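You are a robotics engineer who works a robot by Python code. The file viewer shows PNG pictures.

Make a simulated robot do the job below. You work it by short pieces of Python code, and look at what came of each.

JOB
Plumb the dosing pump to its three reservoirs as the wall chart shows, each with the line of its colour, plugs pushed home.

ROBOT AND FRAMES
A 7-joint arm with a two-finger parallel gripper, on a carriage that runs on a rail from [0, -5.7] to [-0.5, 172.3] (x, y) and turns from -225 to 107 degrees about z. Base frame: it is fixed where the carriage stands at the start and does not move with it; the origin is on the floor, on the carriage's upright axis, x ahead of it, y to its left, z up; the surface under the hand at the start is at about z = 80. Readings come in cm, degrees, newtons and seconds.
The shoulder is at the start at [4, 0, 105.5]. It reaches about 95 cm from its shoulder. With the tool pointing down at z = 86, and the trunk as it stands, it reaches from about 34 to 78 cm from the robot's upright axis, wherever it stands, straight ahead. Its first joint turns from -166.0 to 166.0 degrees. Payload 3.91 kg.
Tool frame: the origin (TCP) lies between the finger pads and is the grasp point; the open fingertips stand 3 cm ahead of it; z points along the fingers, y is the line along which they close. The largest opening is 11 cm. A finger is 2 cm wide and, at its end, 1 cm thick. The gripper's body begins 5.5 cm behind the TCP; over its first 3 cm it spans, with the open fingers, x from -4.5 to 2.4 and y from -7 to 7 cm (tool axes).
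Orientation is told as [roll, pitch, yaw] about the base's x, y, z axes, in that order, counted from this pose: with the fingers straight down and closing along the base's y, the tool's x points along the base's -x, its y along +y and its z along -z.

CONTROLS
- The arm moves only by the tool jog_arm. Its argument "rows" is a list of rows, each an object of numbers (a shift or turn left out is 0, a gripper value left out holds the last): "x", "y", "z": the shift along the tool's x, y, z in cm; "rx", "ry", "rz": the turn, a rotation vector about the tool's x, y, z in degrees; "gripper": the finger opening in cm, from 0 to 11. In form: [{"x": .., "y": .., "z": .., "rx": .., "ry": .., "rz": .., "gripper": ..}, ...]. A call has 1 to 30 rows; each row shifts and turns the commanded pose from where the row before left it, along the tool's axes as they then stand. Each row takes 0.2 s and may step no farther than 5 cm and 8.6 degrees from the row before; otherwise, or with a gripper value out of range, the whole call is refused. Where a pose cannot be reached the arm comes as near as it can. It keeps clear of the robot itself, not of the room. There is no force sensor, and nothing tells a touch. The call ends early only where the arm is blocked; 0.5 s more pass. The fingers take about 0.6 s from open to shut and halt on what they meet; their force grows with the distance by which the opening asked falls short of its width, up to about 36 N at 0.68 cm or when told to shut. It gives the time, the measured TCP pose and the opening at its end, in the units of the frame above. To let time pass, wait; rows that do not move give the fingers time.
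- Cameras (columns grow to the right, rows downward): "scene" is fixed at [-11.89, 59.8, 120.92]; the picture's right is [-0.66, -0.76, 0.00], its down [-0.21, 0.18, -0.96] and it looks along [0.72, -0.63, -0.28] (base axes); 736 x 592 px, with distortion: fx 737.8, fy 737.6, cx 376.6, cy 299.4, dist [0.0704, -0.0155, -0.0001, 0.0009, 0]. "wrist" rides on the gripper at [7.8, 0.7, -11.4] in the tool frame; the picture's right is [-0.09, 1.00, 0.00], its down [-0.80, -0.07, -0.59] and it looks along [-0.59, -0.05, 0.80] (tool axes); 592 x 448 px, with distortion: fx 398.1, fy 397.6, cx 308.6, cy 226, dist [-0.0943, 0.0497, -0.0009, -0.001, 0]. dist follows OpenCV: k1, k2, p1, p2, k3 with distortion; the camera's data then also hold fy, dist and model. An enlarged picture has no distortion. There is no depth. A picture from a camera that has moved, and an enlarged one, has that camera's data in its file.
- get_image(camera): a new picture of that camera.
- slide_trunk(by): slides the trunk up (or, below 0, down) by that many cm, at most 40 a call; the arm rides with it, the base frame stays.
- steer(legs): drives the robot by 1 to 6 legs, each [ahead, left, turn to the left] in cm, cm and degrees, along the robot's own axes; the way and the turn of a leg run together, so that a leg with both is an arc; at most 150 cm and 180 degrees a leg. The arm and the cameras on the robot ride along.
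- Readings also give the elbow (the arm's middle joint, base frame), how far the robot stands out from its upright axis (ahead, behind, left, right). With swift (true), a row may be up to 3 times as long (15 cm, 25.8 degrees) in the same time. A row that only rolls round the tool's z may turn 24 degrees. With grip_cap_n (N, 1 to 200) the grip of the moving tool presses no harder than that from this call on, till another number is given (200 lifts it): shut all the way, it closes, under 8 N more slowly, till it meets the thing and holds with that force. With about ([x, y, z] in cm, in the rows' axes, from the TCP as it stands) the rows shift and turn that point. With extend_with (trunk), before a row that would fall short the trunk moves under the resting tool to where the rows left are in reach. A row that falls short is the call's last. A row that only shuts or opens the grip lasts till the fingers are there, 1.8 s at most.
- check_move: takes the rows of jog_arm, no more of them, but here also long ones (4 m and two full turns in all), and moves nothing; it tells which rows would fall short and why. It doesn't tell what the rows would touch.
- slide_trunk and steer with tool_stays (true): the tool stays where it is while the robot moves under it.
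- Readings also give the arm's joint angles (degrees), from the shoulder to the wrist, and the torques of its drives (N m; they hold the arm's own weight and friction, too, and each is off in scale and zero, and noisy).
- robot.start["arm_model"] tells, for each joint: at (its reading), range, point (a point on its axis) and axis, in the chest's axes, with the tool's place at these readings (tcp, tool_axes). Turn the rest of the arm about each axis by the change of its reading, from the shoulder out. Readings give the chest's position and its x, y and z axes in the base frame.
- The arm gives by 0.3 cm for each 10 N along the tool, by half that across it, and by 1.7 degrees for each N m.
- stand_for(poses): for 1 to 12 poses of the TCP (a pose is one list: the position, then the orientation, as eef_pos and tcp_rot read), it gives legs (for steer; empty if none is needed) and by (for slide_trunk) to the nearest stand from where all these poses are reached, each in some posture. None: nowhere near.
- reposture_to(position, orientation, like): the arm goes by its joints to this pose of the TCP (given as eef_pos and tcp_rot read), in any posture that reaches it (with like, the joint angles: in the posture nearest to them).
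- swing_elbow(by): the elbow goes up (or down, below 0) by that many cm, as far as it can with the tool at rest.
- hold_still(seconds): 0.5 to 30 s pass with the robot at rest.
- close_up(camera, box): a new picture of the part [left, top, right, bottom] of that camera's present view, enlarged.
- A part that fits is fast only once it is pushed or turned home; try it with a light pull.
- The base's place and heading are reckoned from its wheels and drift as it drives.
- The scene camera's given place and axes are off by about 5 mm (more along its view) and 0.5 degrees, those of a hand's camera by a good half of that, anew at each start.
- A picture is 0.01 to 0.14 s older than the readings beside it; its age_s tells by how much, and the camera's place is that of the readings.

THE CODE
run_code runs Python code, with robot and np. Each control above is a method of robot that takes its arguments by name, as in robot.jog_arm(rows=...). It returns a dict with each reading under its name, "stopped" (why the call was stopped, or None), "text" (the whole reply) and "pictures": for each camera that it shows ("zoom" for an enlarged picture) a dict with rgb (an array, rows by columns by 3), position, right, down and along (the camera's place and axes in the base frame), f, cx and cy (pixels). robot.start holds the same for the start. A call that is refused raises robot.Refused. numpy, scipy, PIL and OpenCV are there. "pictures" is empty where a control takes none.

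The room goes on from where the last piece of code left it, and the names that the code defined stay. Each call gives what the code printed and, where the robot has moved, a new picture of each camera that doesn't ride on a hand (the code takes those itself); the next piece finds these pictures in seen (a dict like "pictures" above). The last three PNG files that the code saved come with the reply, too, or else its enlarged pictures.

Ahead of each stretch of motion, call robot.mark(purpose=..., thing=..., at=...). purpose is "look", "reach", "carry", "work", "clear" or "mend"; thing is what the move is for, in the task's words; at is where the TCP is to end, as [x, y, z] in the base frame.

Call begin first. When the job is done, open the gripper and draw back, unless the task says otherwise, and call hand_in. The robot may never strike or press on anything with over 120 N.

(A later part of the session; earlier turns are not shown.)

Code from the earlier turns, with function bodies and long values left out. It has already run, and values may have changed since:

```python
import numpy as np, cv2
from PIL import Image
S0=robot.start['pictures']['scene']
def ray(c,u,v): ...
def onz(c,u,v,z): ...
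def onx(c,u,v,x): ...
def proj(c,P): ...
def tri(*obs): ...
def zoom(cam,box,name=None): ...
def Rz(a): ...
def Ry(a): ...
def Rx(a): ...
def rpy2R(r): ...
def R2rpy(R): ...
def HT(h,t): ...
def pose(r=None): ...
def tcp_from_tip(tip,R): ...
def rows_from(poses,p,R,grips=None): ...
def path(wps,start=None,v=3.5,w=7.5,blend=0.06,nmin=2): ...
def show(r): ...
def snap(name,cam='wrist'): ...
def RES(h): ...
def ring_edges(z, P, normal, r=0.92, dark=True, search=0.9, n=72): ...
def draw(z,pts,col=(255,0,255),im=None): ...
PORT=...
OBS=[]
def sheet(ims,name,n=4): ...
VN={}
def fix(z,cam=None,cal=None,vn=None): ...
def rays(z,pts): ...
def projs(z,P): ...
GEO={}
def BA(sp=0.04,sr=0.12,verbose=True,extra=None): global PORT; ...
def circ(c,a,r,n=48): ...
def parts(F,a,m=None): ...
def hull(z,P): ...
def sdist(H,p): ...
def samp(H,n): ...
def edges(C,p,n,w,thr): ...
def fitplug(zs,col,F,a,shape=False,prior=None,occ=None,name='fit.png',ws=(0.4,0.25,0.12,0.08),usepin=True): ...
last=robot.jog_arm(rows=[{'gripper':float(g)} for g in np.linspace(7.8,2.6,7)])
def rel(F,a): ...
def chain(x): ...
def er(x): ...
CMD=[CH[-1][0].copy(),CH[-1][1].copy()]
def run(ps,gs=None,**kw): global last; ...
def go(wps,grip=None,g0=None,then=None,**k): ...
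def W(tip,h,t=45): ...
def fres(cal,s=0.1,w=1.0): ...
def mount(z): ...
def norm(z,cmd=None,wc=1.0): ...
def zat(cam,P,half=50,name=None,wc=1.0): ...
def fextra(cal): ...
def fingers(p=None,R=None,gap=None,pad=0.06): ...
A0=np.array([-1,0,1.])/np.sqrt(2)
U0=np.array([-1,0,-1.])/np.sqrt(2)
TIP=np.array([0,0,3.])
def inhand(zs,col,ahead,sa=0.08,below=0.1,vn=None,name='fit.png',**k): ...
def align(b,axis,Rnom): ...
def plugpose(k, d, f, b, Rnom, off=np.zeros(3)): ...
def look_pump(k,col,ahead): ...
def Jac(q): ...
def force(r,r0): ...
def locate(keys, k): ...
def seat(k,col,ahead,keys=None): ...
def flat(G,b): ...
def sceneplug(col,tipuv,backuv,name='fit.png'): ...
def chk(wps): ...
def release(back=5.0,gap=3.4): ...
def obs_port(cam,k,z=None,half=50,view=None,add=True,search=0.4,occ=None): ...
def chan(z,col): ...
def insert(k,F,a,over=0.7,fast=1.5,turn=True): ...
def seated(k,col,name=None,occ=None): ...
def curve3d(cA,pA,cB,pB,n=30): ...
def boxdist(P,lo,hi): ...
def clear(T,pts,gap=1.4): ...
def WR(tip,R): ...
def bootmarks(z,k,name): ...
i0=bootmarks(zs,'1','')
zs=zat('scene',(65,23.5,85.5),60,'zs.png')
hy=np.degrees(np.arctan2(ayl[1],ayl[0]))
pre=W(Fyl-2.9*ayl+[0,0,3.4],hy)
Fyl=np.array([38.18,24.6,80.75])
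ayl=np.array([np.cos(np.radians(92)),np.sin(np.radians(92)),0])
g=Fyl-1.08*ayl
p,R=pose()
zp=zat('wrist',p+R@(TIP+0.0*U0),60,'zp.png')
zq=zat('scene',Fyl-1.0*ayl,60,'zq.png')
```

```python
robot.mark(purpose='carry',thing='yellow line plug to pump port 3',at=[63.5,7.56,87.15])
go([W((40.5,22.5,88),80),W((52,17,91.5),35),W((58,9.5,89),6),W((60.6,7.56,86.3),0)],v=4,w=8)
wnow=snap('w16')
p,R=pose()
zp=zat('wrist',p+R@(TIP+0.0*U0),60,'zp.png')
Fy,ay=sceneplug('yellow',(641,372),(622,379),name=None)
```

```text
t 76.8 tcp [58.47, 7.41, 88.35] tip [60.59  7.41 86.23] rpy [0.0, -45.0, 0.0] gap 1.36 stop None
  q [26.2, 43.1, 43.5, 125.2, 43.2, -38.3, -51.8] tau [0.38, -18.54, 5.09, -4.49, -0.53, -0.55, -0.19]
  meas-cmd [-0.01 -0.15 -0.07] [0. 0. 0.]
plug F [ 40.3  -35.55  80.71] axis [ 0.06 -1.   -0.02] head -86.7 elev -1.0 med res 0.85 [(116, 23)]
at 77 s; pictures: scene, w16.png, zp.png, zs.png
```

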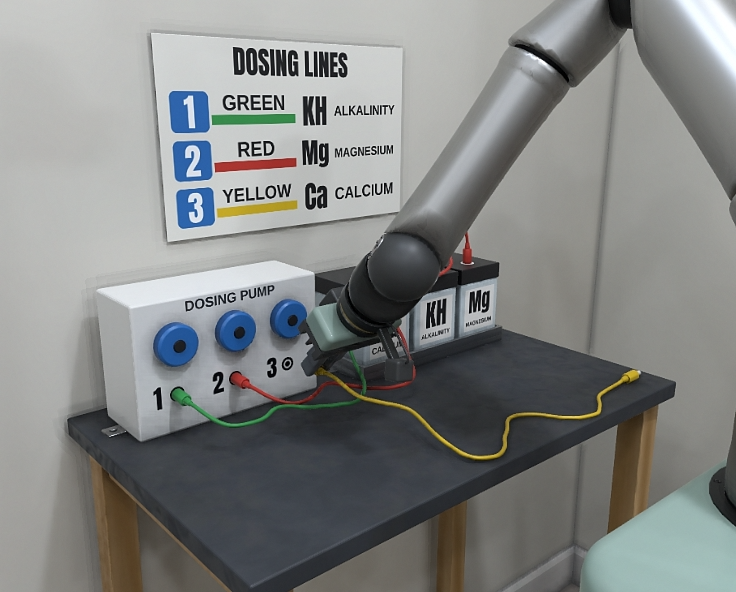

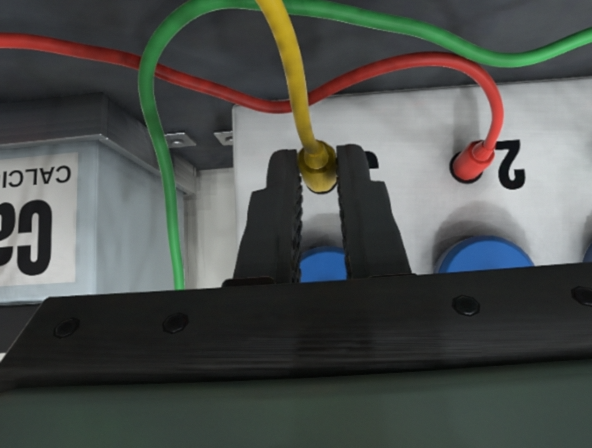

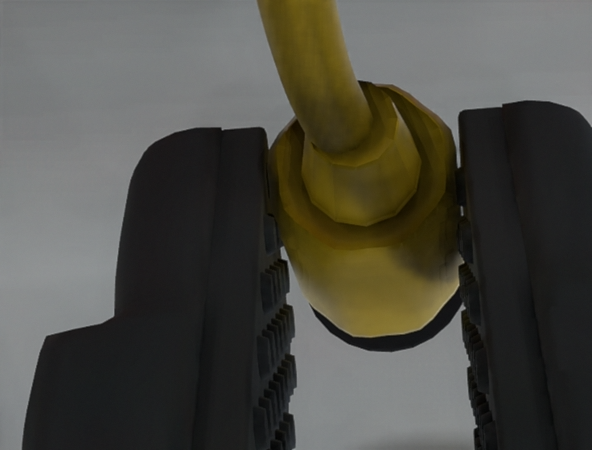

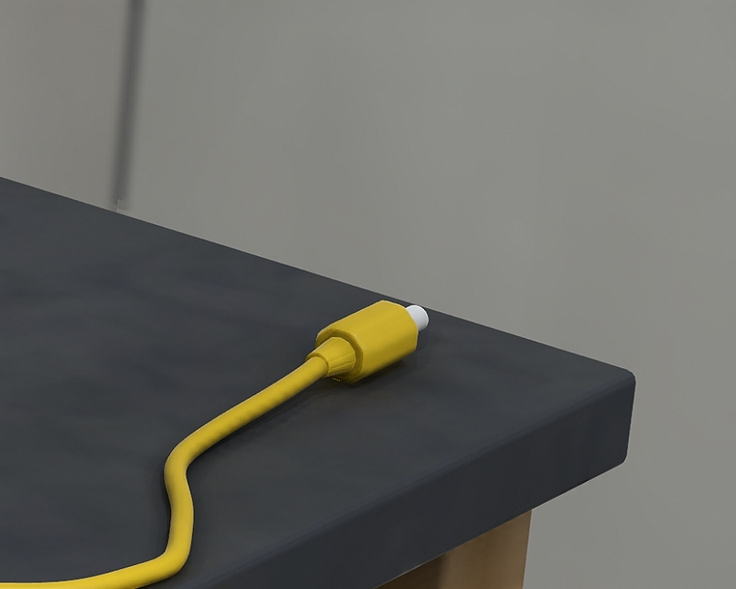

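```python
norm(wnow)
zc3=zoom('scene',[230,340,400,440],'zc3.png');zc3['cam']='scene'
S=fix(S0,'scene')
RD=curve3d(fix(wnow),[(492,141),(498,110),(485,76),(455,62),(420,59),(380,68),(340,84),(305,101),(275,106),(235,98),(190,82),(150,66)],S,[(251,387),(265,395),(278,401),(292,404),(303,402),(314,395),(322,387),(331,383),(345,385),(360,388),(385,388)])
print(RD[::10])
f,b,F,a=inhand([zp],'yellow',1.08,usepin=False)
print('front',F-PORT['3'])
```

```text
[[62.85 15.48 84.86]
 [61.06 15.08 84.48]
 [59.64 14.43 84.04]
 [58.58 13.47 83.64]
 [58.34 12.22 83.27]
 [58.14 10.94 83.3 ]
 [57.95  9.93 83.64]
 [58.52  8.81 83.7 ]
 [59.03  7.64 83.96]
 [58.85  6.39 84.3 ]
 [58.72  5.14 84.03]
 [58.82  3.86 83.42]
 [58.49  2.71 82.96]]
plug F [61.71  7.56 86.17] axis [ 1.    0.01 -0.04] head 0.8 elev -2.5 med res 0.37 [(61, 0)] 
in hand: ahead 1.08 lateral 0.03 up -0.11  pitch -2.5 yaw 0.8
front [-5.06 -0.    1.21]
at 77 s; pictures: zc3.png, fit.png
```

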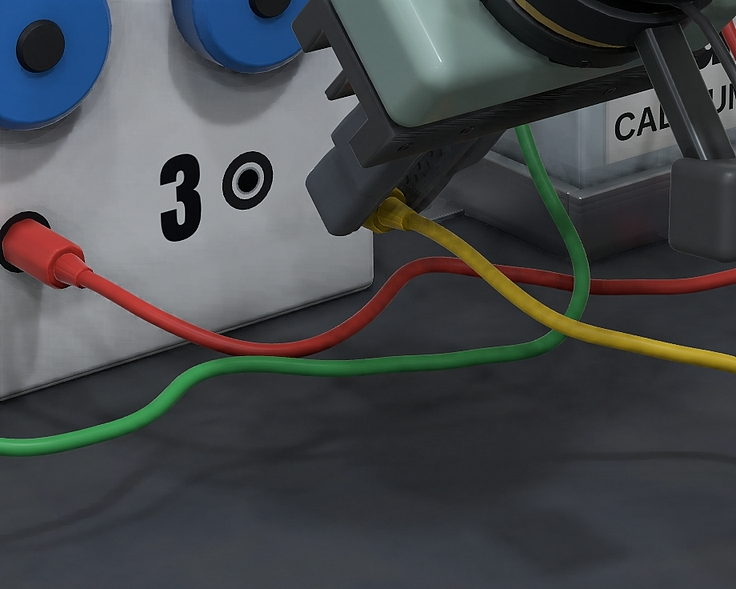

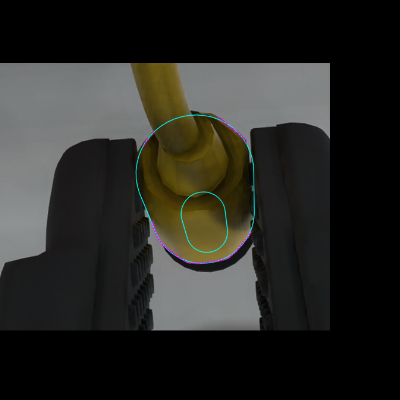

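```python
am=np.array([1,0.014,np.radians(-1.8)]);am/=np.linalg.norm(am)
ax=-GEO['n'];W_=align(am,ax,np.eye(3))
T=(PORT['3']-2.0*ax+W_@(CMD[0]-F),W_@CMD[1])
go([T],v=1.5)
wnow=snap('w17');p,R=pose()
zp=zat('wrist',p+R@(TIP+0.3*U0),60,'zp.png')
n0=len(OBS)
ims=[obs_port('wrist','2',search=0.2),obs_port('wrist','3',z=zp,search=0.2)]
print([len(o['pts']) for o in OBS[n0:]])
sheet(ims,'rings.png',2)
f,b,F,a=inhand([zp],'yellow',1.08,usepin=False,name=None)
print('front',F-PORT['3'],'tip',F+1.4*a-PORT['3'])
im=draw(zp,projs(fix(zp),circ(PORT['3'],ax,0.95)));im=draw(zp,projs(fix(zp),circ(F,a,0.74)),(0,255,255),im);Image.fromarray(cv2.resize(im,None,fx=2,fy=2,interpolation=cv2.INTER_CUBIC)).save('zp.png')
```

```text
t 77.9 tcp [61.48, 7.34, 87.3] tip [63.66  7.34 85.24] rpy [0.3, -46.6, -0.5] gap 1.36 stop None
  q [25.0, 47.3, 42.3, 120.3, 41.0, -39.2, -52.2] tau [-0.38, -18.83, 4.85, -4.85, -0.4, -0.49, -0.23]
  meas-cmd [ 0.01 -0.25  0.19] [0.19 0.2  0.36]
[48, 27]
plug F [64.75  7.47 85.07] axis [ 1.    0.01 -0.02] head 0.5 elev -1.1 med res 0.33 [(63, 0)] 
in hand: ahead 1.08 lateral 0.02 up -0.11  pitch -2.9 yaw 0.8
front [-2.02 -0.09  0.1 ] tip [-0.62 -0.08  0.08]
at 78 s; pictures: scene, w17.png, rings.png, zp.png
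```

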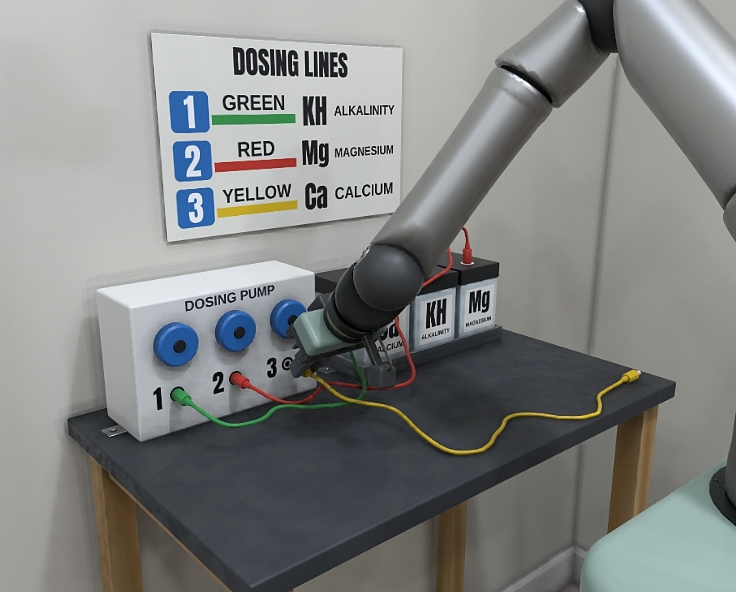

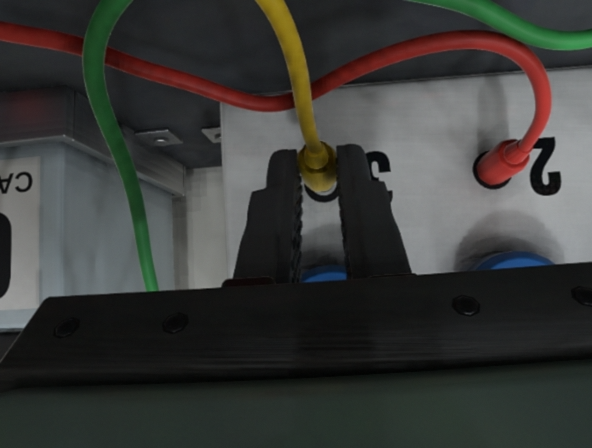

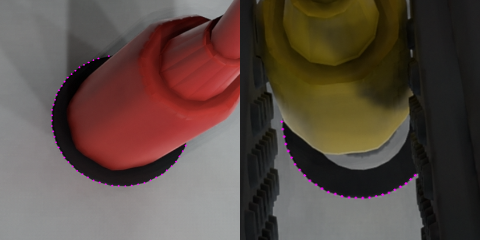

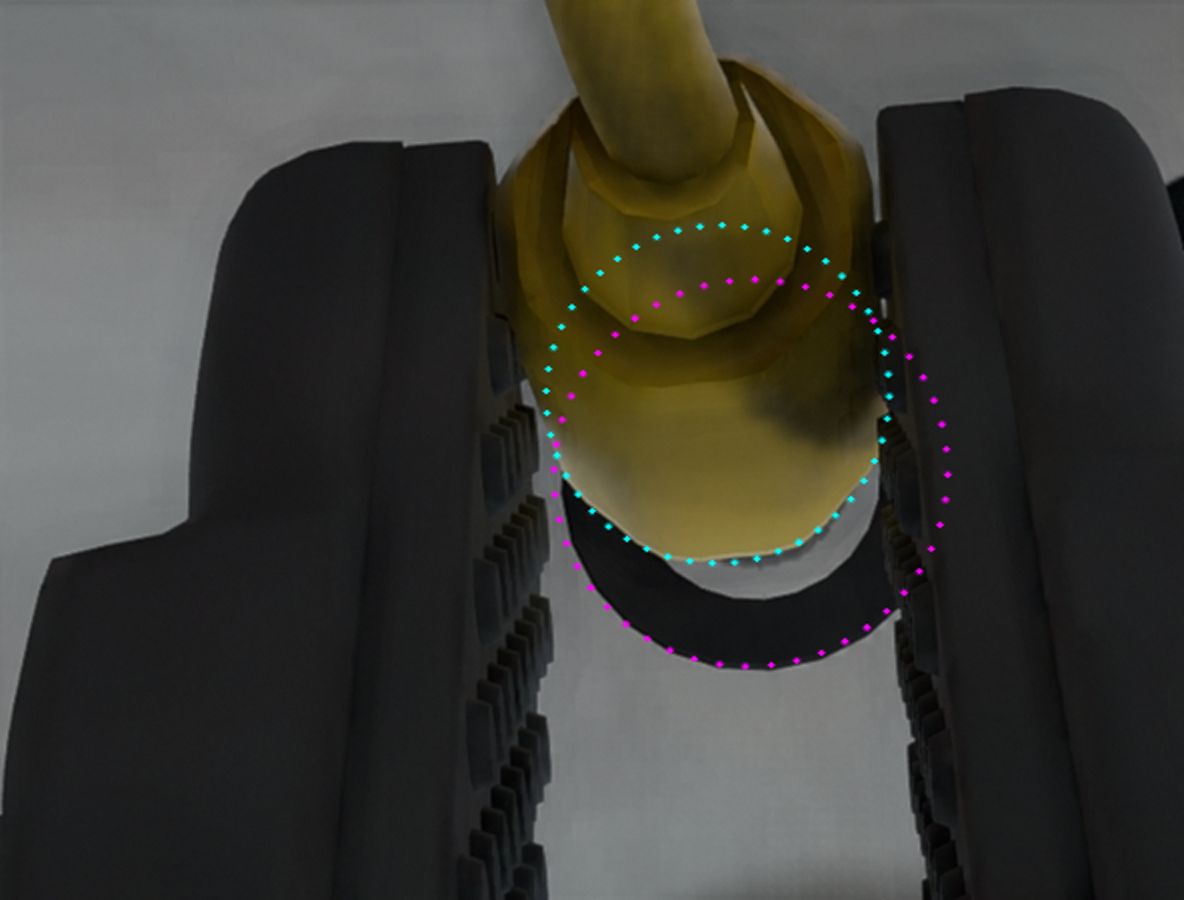

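```python
del OBS[n0:]
robot.mark(purpose='work',thing='push yellow plug home in pump port 3',at=[63.5,7.6,87.05])
free=last
insert('3',F+[0,-0.03,-0.01],a,over=0.75,turn=False)
f2,b2,F2,a2=seat('3','yellow',1.08,keys=[])
zs=zat('scene',(65,7.5,85.5),60,'zs.png')
i0=bootmarks(zs,'3','');Image.fromarray(i0).save('cmp.png')
```

```text
t 79.3 tcp [63.57, 7.58, 87.07] tip [65.73  7.56 84.99] rpy [0.1, -46.0, -0.6] gap 1.36 stop None
  q [23.1, 48.1, 40.8, 115.8, 45.0, -36.3, -56.2] tau [-1.13, -23.18, 6.94, -12.85, -2.26, -1.27, -0.13]
  meas-cmd [-0.68 -0.13  0.05] [0.06 0.8  0.12]
plug F [66.86  7.56 84.93] axis [ 1.   -0.01 -0.04] head -0.5 elev -2.2 med res 0.32 [(63, 0)] 
in hand: ahead 1.08 lateral -0.01 up -0.11  pitch -3.1 yaw -0.0
vn [0. 0. 0. 0. 0. 0.] front - port [ 0.09  0.   -0.04] force [17.35  3.75  0.98]
at 79 s; pictures: scene, zr.png, zs.png, cmp.png
```

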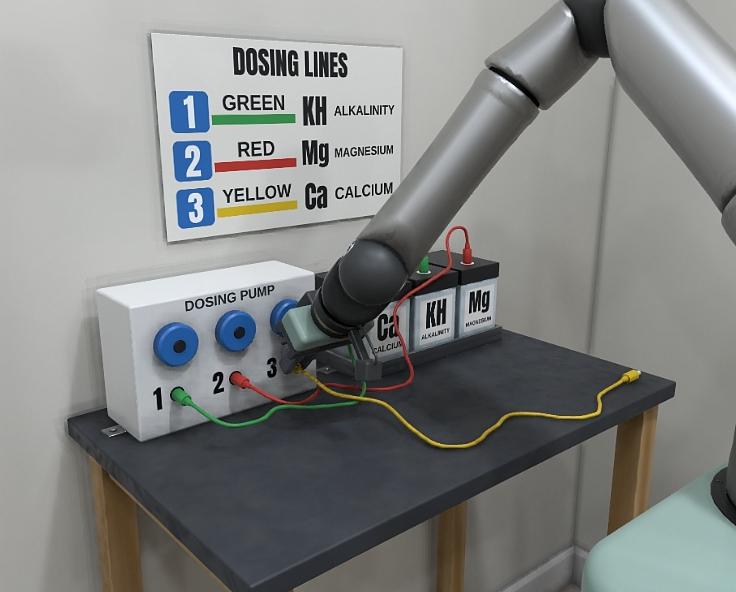

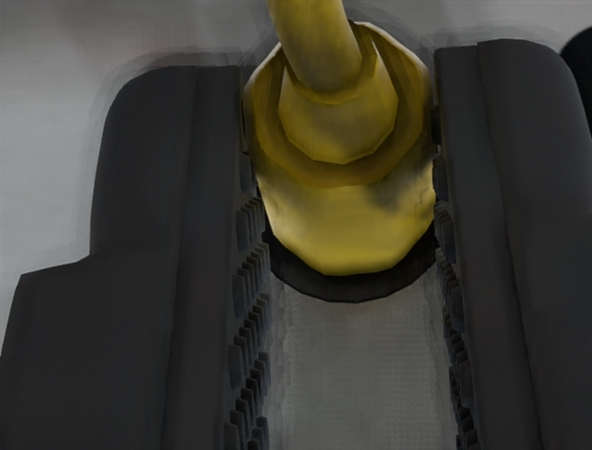

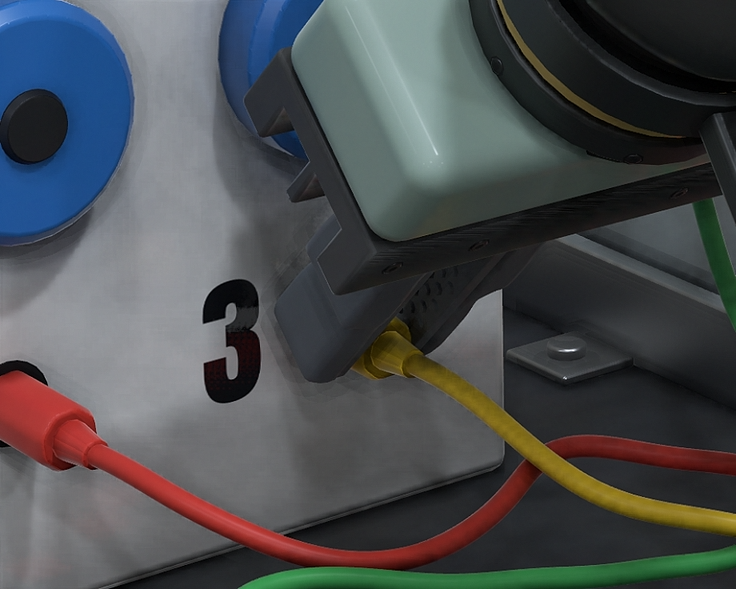

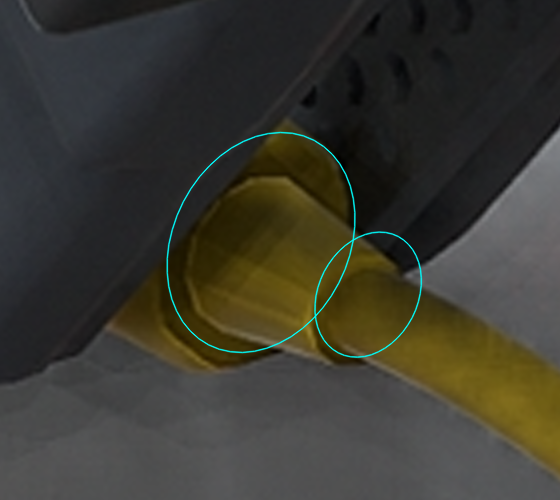

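```python
robot.mark(purpose='work',thing='light pull on yellow plug in port 3',at=[63.3,7.6,87.05])
go([(CMD[0]-0.93*(-GEO['n']),CMD[1])],v=0.4)
f2,b2,F2,a2=seat('3','yellow',1.08,keys=[])
zs=zat('scene',(65,7.5,85.5),60)
Image.fromarray(np.hstack([i0,bootmarks(zs,'3','')])).save('cmp.png')
```

```text
t 80.3 tcp [63.53, 7.57, 87.02] tip [65.71  7.55 84.96] rpy [0.0, -46.6, -0.4] gap 1.36 stop None
  q [23.6, 48.3, 41.2, 116.5, 43.1, -37.4, -54.8] tau [-1.04, -19.44, 6.26, -3.89, -0.63, -0.26, -0.22]
  meas-cmd [ 0.21 -0.14  0.  ] [-0.01  0.2   0.24]
plug F [66.83  7.57 84.94] axis [ 1.   -0.01 -0.02] head -0.5 elev -1.3 med res 0.31 [(63, 0)] 
in hand: ahead 1.08 lateral -0.01 up -0.11  pitch -2.9 yaw 0.0
vn [0. 0. 0. 0. 0. 0.] front - port [ 0.06  0.01 -0.02] force [-3.4   1.24  3.09]
at 80 s; pictures: scene, zr.png, cmp.png
```

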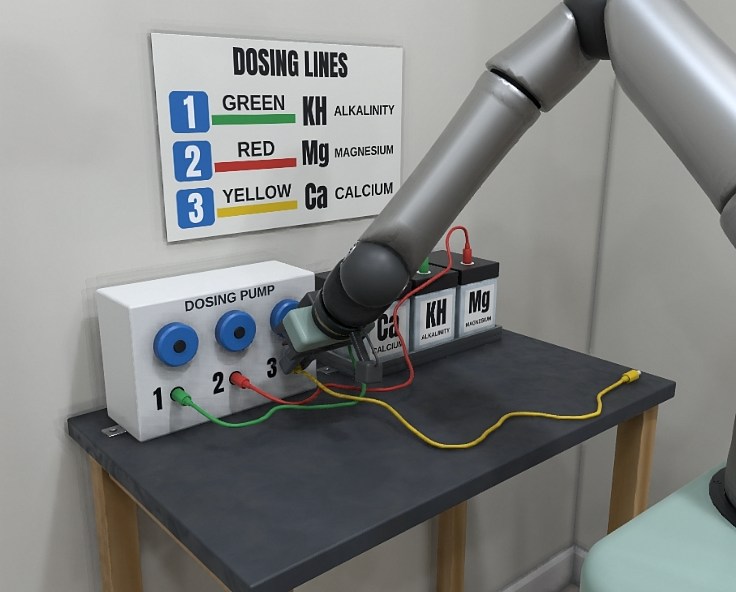

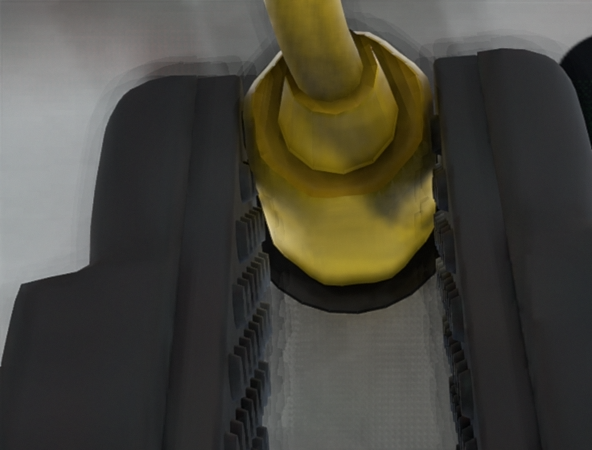

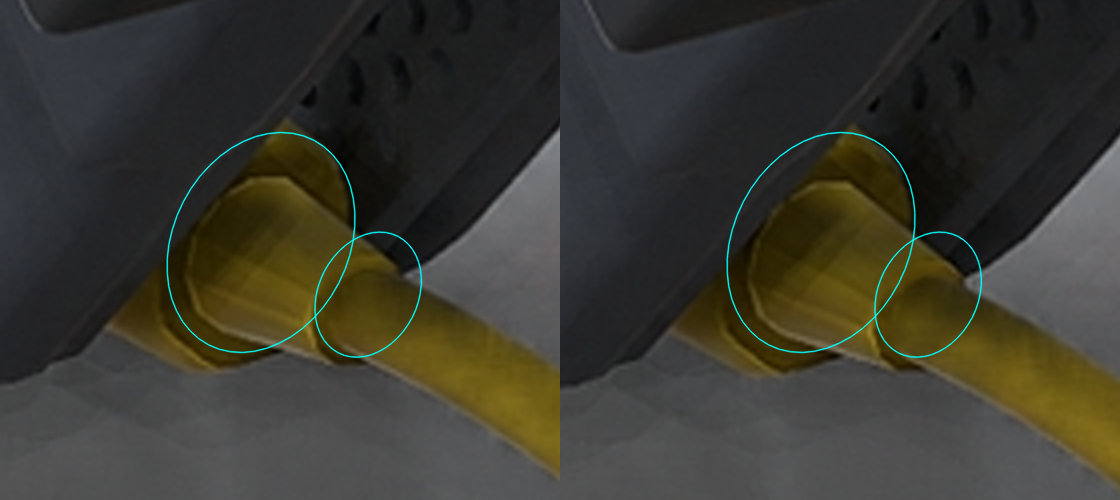

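```python
robot.mark(purpose='clear',thing='yellow plug in pump port 3',at=[59.7,7.6,90.5])
release(gap=3.0)
robot.mark(purpose='reach',thing='green line lying across the Ca port',at=[66.8,-6.5,97])
go([W((58.5,4,97),-25,38),W((65,-6,101),-78,20)],v=4.2,w=8.2)
w18=snap('w18');norm(w18)
zq=zoom('scene',[310,210,450,330],'zq.png');zq['cam']='scene'
seated('3','yellow')
```

```text
t 81.9 tcp [59.73, 7.7, 90.51] tip [61.91  7.69 88.45] rpy [0.1, -46.6, -0.4] gap 3.05 stop None
  q [26.2, 41.2, 44.4, 123.9, 45.1, -37.6, -52.8] tau [-0.1, -18.11, 4.49, -5.63, -0.48, -0.6, -0.15]
  meas-cmd [ 0.06 -0.05  0.07] [0.06 0.2  0.32]
t 84.6 tcp [64.81, -4.92, 103.88] tip [ 65.02  -5.94 101.06] rpy [-0.2, -20.2, -77.9] gap 3.05 stop None
  q [22.9, 40.8, 40.4, 78.9, 132.4, -73.9, -75.8] tau [0.7, -21.67, 4.34, -7.91, -0.33, -0.15, -0.18]
  meas-cmd [0.02 0.08 0.06] [-0.23  0.14  0.03]
plug F [66.71  7.56 84.96] axis [ 1.   -0.07 -0.01] head -3.9 elev -0.8 med res 1.17 [(118, 0)] 
3 yellow gap to face 0.05
at 85 s; pictures: scene, w18.png, zq.png, zs.png
```

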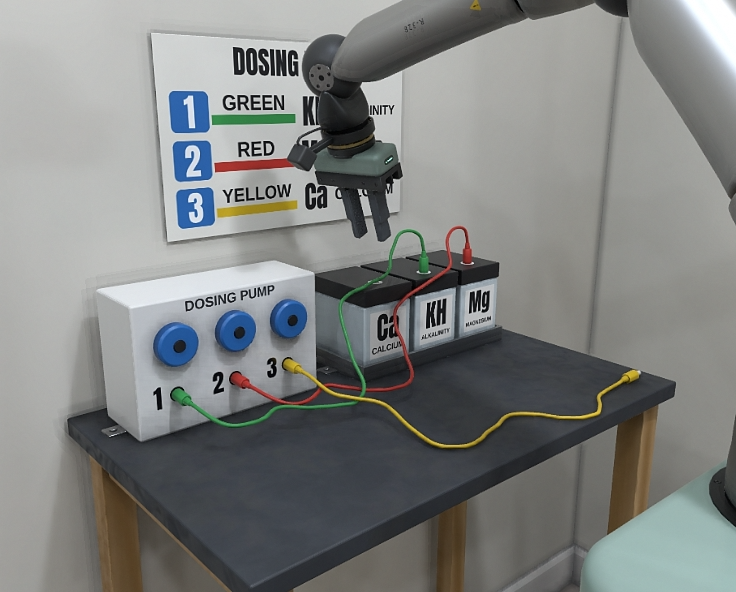

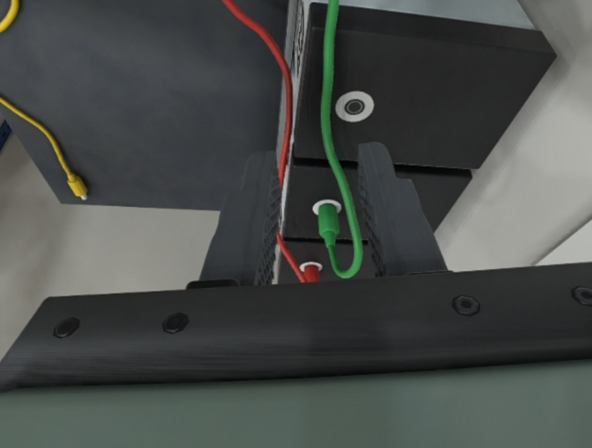

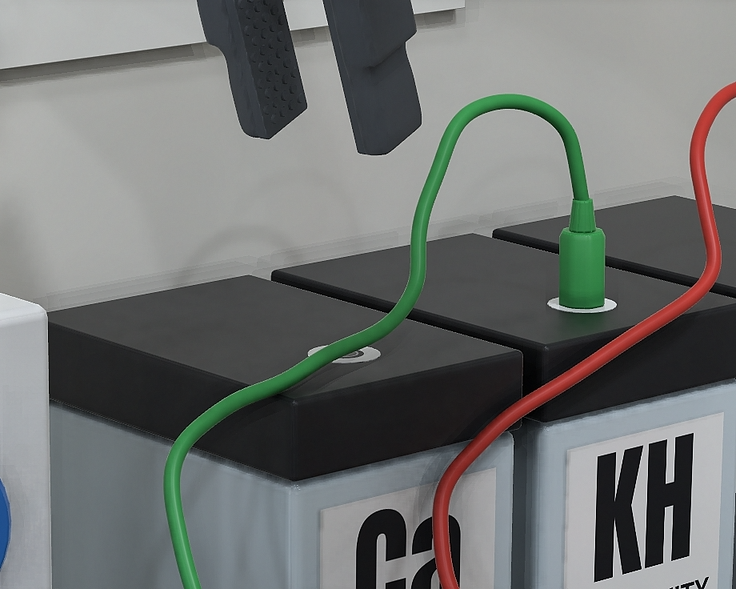

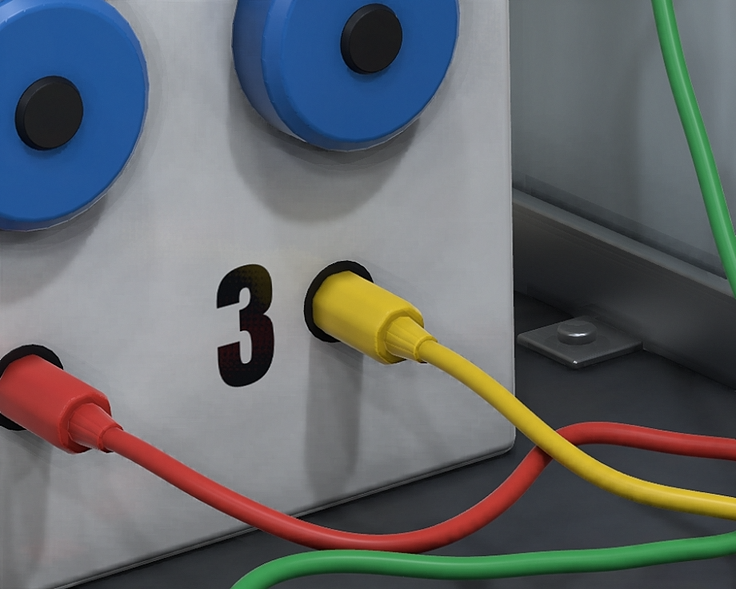

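```python
zw=norm(dict(zoom('wrist',[230,0,430,150],'zw.png'),tcp=pose()))
GR=curve3d(fix(w18),[(330,244),(334,262),(342,273),(352,271),(358,258),(356,232),(349,205),(340,178),(330,152),(325,125),(326,95),(329,60),(331,25),(333,2)],fix(zq),[(581,199),(576,160),(562,125),(535,105),(502,101),(472,111),(449,140),(432,182),(420,225),(417,275),(406,305),(380,331),(345,346),(310,365),(275,385),(235,402),(200,426),(177,455),(172,490),(180,535)])
print(GR[::5])
d=np.linalg.norm(GR[:,:2]-PORT['Ca'][:2],axis=1);print('nearest',d.min(),GR[d.argmin()])
for h in (-90,-110,-135,-150,-165,-180,-195,-210,-240,-270): print(h,clear(W((67.83,-8.95,94.5),h,-45),GR))
```

```text
[[ 67.96 -18.89  96.89]
 [ 68.02 -18.74  97.88]
 [ 68.39 -18.74  98.84]
 [ 68.41 -17.82  99.64]
 [ 68.28 -16.49 100.25]
 [ 68.82 -15.65 100.2 ]
 [ 68.77 -14.52  99.86]
 [ 68.6  -13.81  99.33]
 [ 68.32 -13.19  98.88]
 [ 68.08 -12.67  98.29]
 [ 67.76 -12.11  97.83]
 [ 67.49 -11.68  97.22]
 [ 67.22 -11.38  96.54]
 [ 66.92 -11.09  95.87]
 [ 66.58 -10.58  95.43]
 [ 66.31  -9.98  95.03]
 [ 66.12  -9.3   94.73]
 [ 66.03  -8.49  94.49]
 [ 65.94  -7.69  94.41]
 [ 65.87  -6.94  94.31]
 [ 65.83  -6.26  94.15]
 [ 65.78  -5.61  93.98]
 [ 65.73  -4.98  93.81]
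 [ 65.68  -4.34  93.68]
 [ 65.64  -3.7   93.6 ]
 [ 65.57  -3.15  93.55]]
nearest 1.7120491534642646 [66.18 -9.42 94.73]
-90 {'f1': -0.2, 'f2': -0.2, 'rail': -0.2, 'green': 0.4, 'box': -0.2, 'cam': 8.0}
-110 {'f1': -0.2, 'f2': -0.2, 'rail': -0.2, 'green': 0.8, 'box': 0.7, 'cam': 7.9}
-135 {'f1': -0.2, 'f2': -0.2, 'rail': 0.5, 'green': 2.5, 'box': 4.1, 'cam': 8.4}
-150 {'f1': -0.2, 'f2': -0.2, 'rail': 1.9, 'green': 3.8, 'box': 6.0, 'cam': 9.0}
-165 {'f1': -0.2, 'f2': -0.1, 'rail': 3.5, 'green': 5.3, 'box': 7.2, 'cam': 9.8}
-180 {'f1': -0.2, 'f2': 0.1, 'rail': 5.2, 'green': 6.9, 'box': 7.8, 'cam': 10.6}
-195 {'f1': -0.2, 'f2': 0.3, 'rail': 6.4, 'green': 8.4, 'box': 7.6, 'cam': 11.4}
-210 {'f1': -0.2, 'f2': 0.6, 'rail': 5.9, 'green': 7.7, 'box': 6.6, 'cam': 12.0}
-240 {'f1': -0.2, 'f2': 1.5, 'rail': 5.4, 'green': 7.1, 'box': 5.6, 'cam': 12.9}
-270 {'f1': -0.2, 'f2': 1.9, 'rail': 5.5, 'green': 7.2, 'box': 5.8, 'cam': 13.1}
at 85 s; pictures: zw.png
```

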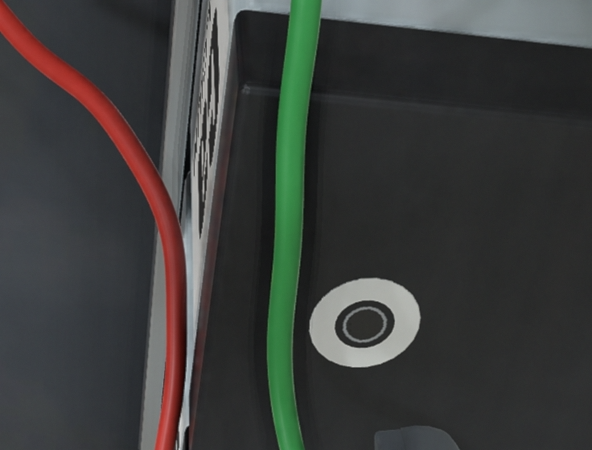

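```python
Fy,ay=sceneplug('yellow',(641,372),(622,379),name=None)
hy=np.degrees(np.arctan2(ay[1],ay[0]))
pre=W(Fy-2.9*ay+[0,0,3.4],hy)
chk([W((54,-15,98),-82,30),pre,W(Fy-1.1*ay,hy),W((41.5,-31,88),-92,38),W((52,-18,100),-135,0),W((63,-10,103),-175,-35),W((68.3,-8.95,100.5),-192,-45),W((67.83,-8.95,94),-192,-45)])
robot.mark(purpose='reach',thing='yellow line, plug at the reservoir end',at=[40.1,-32.3,82.9])
go([W((54,-15,98),-82,30),pre],v=4.2,w=8.2,grip=3.3,g0=3.0)
zp=zat('wrist',Fy-1.0*ay,55,'zp.png');zq=zat('scene',Fy-1.0*ay,60)
Fw,aw,_=fitplug([fix(zp)],'yellow',Fy,ay,prior=flat,name=None)
Fy2,ay2,_=fitplug([fix(zp),fix(zq)],'yellow',Fy,ay,occ=fingers())
print(last['elbow'])
```

```text
plug F [ 40.3  -35.55  80.71] axis [ 0.06 -1.   -0.02] head -86.7 elev -1.0 med res 0.89 [(117, 23)] 
every row is in reach
t 87.4 tcp [40.13, -30.69, 86.42] tip [ 40.26 -32.8   84.29] rpy [0.0, -44.7, -86.6] gap 3.34 stop None
  q [38.4, 36.2, 15.5, 128.4, 77.5, -47.4, -25.8] tau [-0.61, -18.65, 0.92, -4.51, -0.26, -0.91, -0.2]
  meas-cmd [ 0.12 -0.15  0.14] [0.3  0.02 0.14]
plug F [ 40.27 -35.7   80.58] axis [ 0.03 -1.   -0.01] head -88.1 elev -0.4 med res 0.21 [(116, 10)] 
plug F [ 40.27 -35.5   80.71] axis [ 0.04 -1.   -0.01] head -87.7 elev -0.3 med res 0.87 [(116, 9), (113, 23)] 
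[24.39, -14.86, 133.97]
at 87 s; pictures: scene, zs.png, zp.png, fit.png
```

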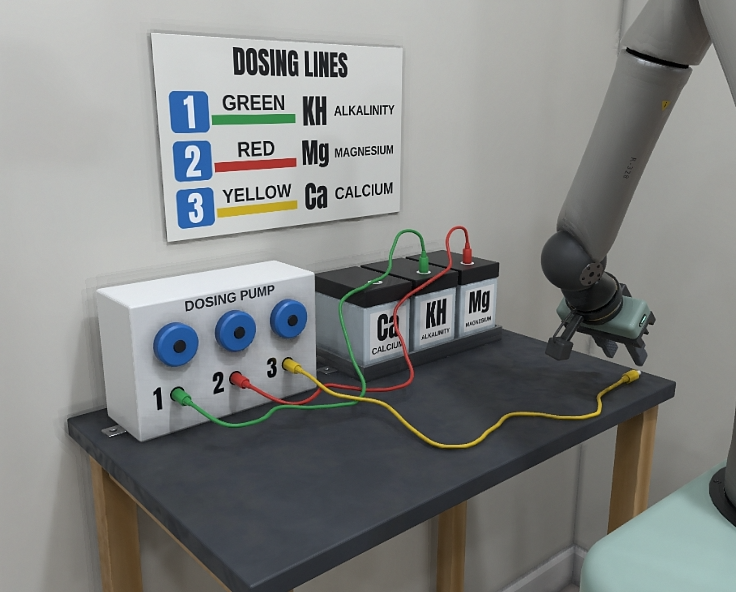

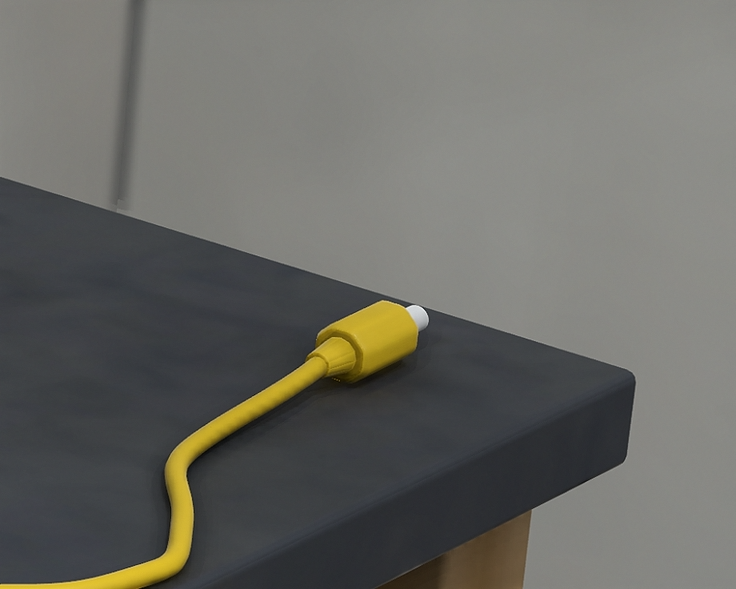

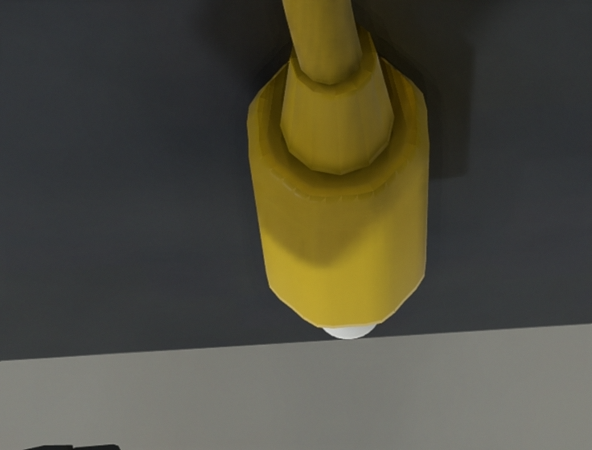

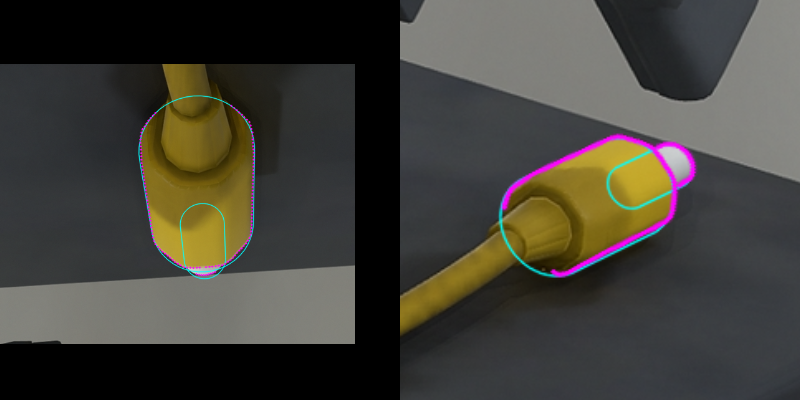

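```python
go([W((40.17,-34.2,80.75),-87.7)],v=1.5,then=[2.2,1.7,0])
p,R=pose()
zp=zat('wrist',p+R@(TIP+0.0*U0),60,'zp.png',wc=0.5)
f,b,F,a=inhand([zp],'yellow',1.1,usepin=False,name=None)
```

```text
t 89.8 tcp [40.02, -32.12, 83.05] tip [ 40.09 -34.25  80.94] rpy [-0.5, -45.2, -87.4] gap 1.33 stop None
  q [39.4, 42.4, 14.9, 125.5, 73.5, -49.1, -22.2] tau [-0.21, -19.31, 1.59, -4.05, -0.43, -0.76, -0.2]
  meas-cmd [-0.06 -0.04  0.18] [-0.21  0.34 -0.05]
plug F [ 40.25 -35.41  80.79] axis [ 0.04 -1.   -0.05] head -87.8 elev -3.0 med res 0.35 [(57, 0)] 
in hand: ahead 1.10 lateral -0.01 up -0.09  pitch -3.2 yaw -0.1
at 90 s; pictures: scene, zp.png
```

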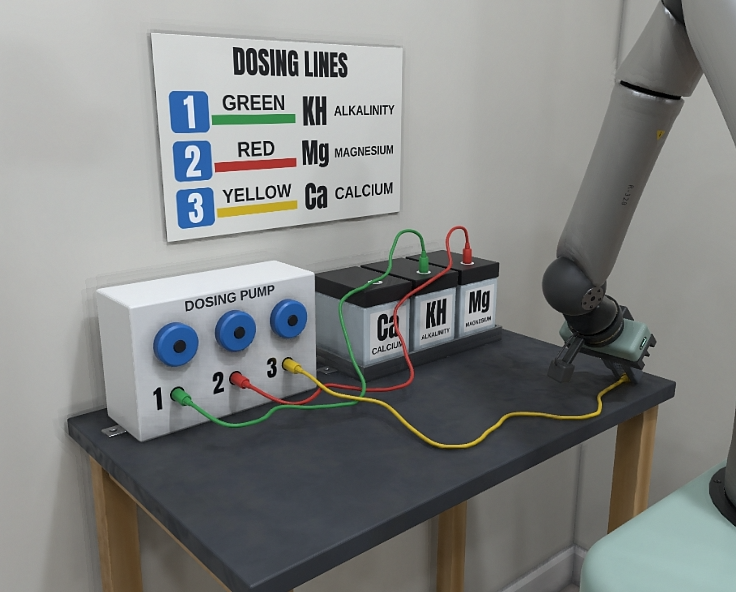

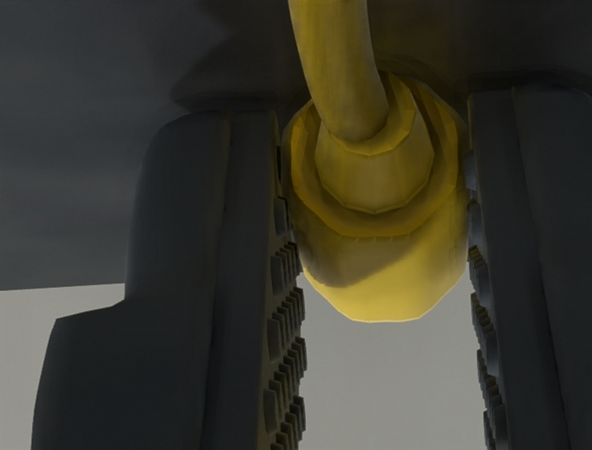

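```python
robot.mark(purpose='carry',thing='yellow line plug to the Ca reservoir',at=[65.7,-8.7,96.7])
go([W((41.5,-31,88),-92,38),W((52,-18,100),-135,0),W((63,-9.5,102.5),-172,-35),W((68.0,-8.95,100.3),-187,-45)],v=4,w=8,blend=0.05)
w19=snap('w19')
p,R=pose()
zp=zat('wrist',p+R@(TIP+0.3*U0),60,'zp.png');zq=zat('scene',(67.8,-9,97),60,'zq.png')
print(last['elbow'])
```

```text
t 94.1 tcp [65.9, -8.65, 102.43] tip [ 68.01  -8.9  100.31] rpy [0.0, 45.1, 173.2] gap 1.33 stop None
  q [16.6, 24.5, 10.1, 108.6, 127.4, -3.4, 49.2] tau [0.07, -18.7, 0.44, -8.39, -0.19, 0.38, -0.25]
  meas-cmd [0.01 0.04 0.01] [-0.01 -0.1   0.2 ]
[22.61, -4.87, 138.65]
at 94 s; pictures: scene, w19.png, zp.png, zq.png
```

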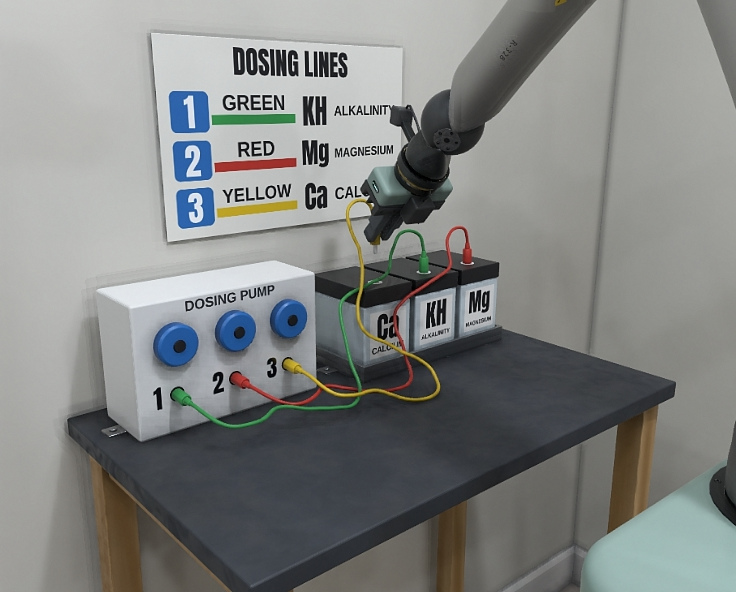

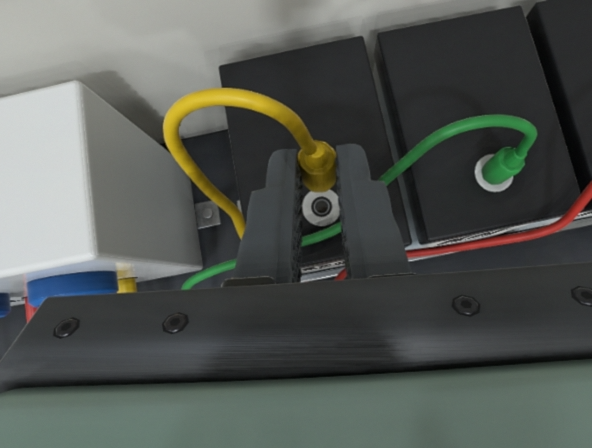

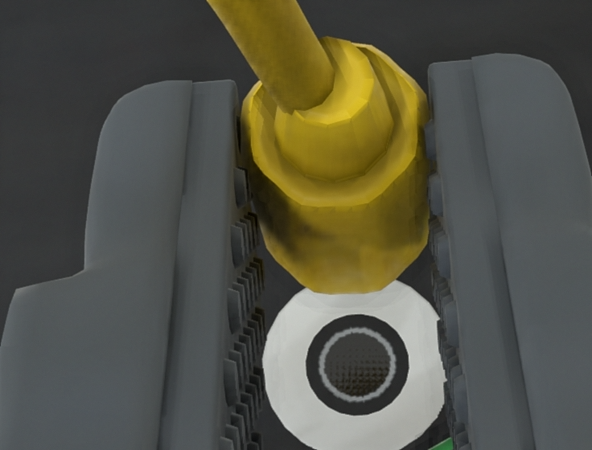

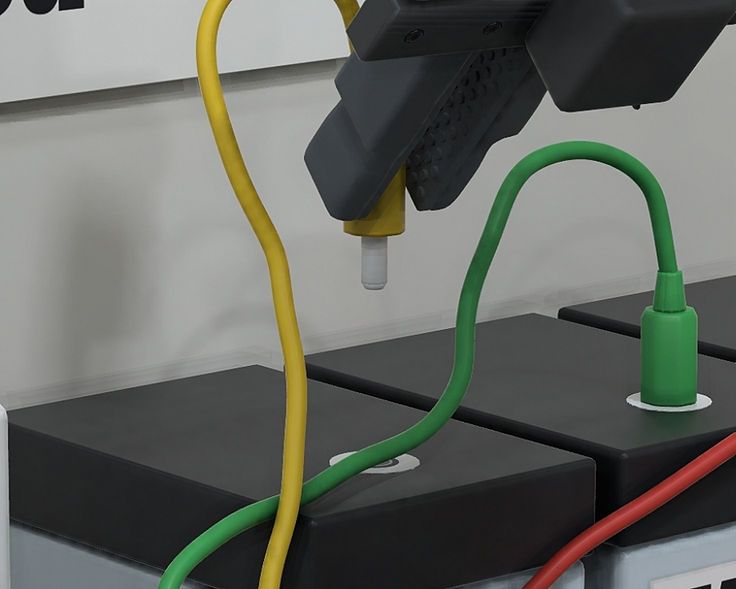

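```python
ims=[obs_port('wrist','KH',search=0.2),obs_port('wrist','Ca',search=0.2)]
BA(sp=0.045,sr=0.06,extra=fextra,verbose=False);print(PORT)
vn=VN['t%.1f'%last['time']]
f,b,F,a=inhand([zp,zq],'yellow',1.1,sa=0.4,vn=vn,usepin=False)
print('pin tip-port',F+1.4*a-PORT['Ca'],projs(fix(zq),F+1.4*a))
f1,b1,F1,a1=inhand([zp],'yellow',(f-TIP)@A0,vn=vn,usepin=False,name=None)
print('pin tip-port',F1+1.4*a1-PORT['Ca'],'scene px of tip',projs(fix(zq),F1+1.4*a1),vn)
sheet(ims,'rings.png',2)
```

```text
{'1': array([66.73, 23.59, 84.95]), '2': array([66.75, 15.58, 84.95]), '3': array([66.78,  7.58, 84.95]), 'Ca': array([67.85, -8.92, 93.48]), 'KH': array([ 67.88, -18.91,  93.48]), 'Mg': array([ 67.91, -28.9 ,  93.48])}
plug F [68.07 -9.01 99.16] axis [ 0.01 -0.01 -1.  ] head -38.2 elev -89.1 med res 0.50 [(55, 0), (45, 0)] 
in hand: ahead 1.17 lateral -0.01 up -0.09  pitch -0.7 yaw 0.5
pin tip-port [ 0.24 -0.11  4.28] [[373.16 286.85]]
plug F [68.07 -9.03 99.16] axis [ 0.03 -0.01 -1.  ] head -10.1 elev -88.3 med res 0.34 [(55, 0)] 
in hand: ahead 1.17 lateral 0.00 up -0.09  pitch -1.6 yaw 0.1
pin tip-port [ 0.26 -0.12  4.28] scene px of tip [[372.98 286.59]] [-0.03 -0.1  -0.01 -0.01  0.01 -0.03]
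at 94 s; pictures: fit.png, rings.png
```

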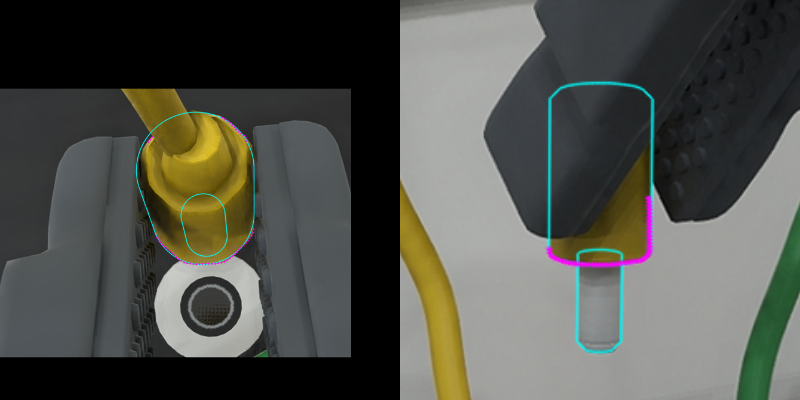

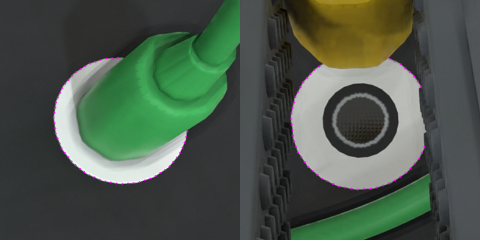

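```python
ax=np.array([0,0,-1.]);W_=align(a,ax,np.eye(3))
T=(PORT['Ca']-1.9*ax+W_@(CMD[0]-F),W_@CMD[1])
go([T],v=1.5)
wnow=snap('w20');p,R=pose()
zp=zat('wrist',p+R@(TIP+0.5*U0),70,'zp.png');zq=zat('scene',(67.8,-9,95.5),60,'zq.png')
f,b,F,a=inhand([zp,zq],'yellow',1.17,usepin=False,name=None)
print('front',F-PORT['Ca'],'tip',F+1.4*a-PORT['Ca'])
im=draw(zp,projs(fix(zp),circ(PORT['Ca'],ax,1.1)));im=draw(zp,projs(fix(zp),circ(F,a,0.74)),(0,255,255),im);Image.fromarray(cv2.resize(im,None,fx=2,fy=2,interpolation=cv2.INTER_CUBIC)).save('zp.png')
```

```text
t 95.3 tcp [65.76, -8.66, 98.67] tip [67.84 -8.9  96.52] rpy [-0.5, 44.3, 172.8] gap 1.33 stop None
  q [6.5, 27.8, -2.3, 109.8, 127.7, 2.9, 52.0] tau [-0.34, -18.71, -0.59, -7.3, 0.12, 0.38, -0.2]
  meas-cmd [ 0.05 -0.03 -0.01] [-0.11 -0.06  0.15]
plug F [67.95 -8.87 95.35] axis [ 0.01  0.01 -1.  ] head 37.1 elev -89.3 med res 0.64 [(58, 0), (44, 0)] 
in hand: ahead 1.18 lateral -0.01 up -0.10  pitch -1.3 yaw -0.1
front [0.1  0.05 1.86] tip [0.12 0.06 0.46]
at 95 s; pictures: scene, w20.png, zq.png, zp.png
```

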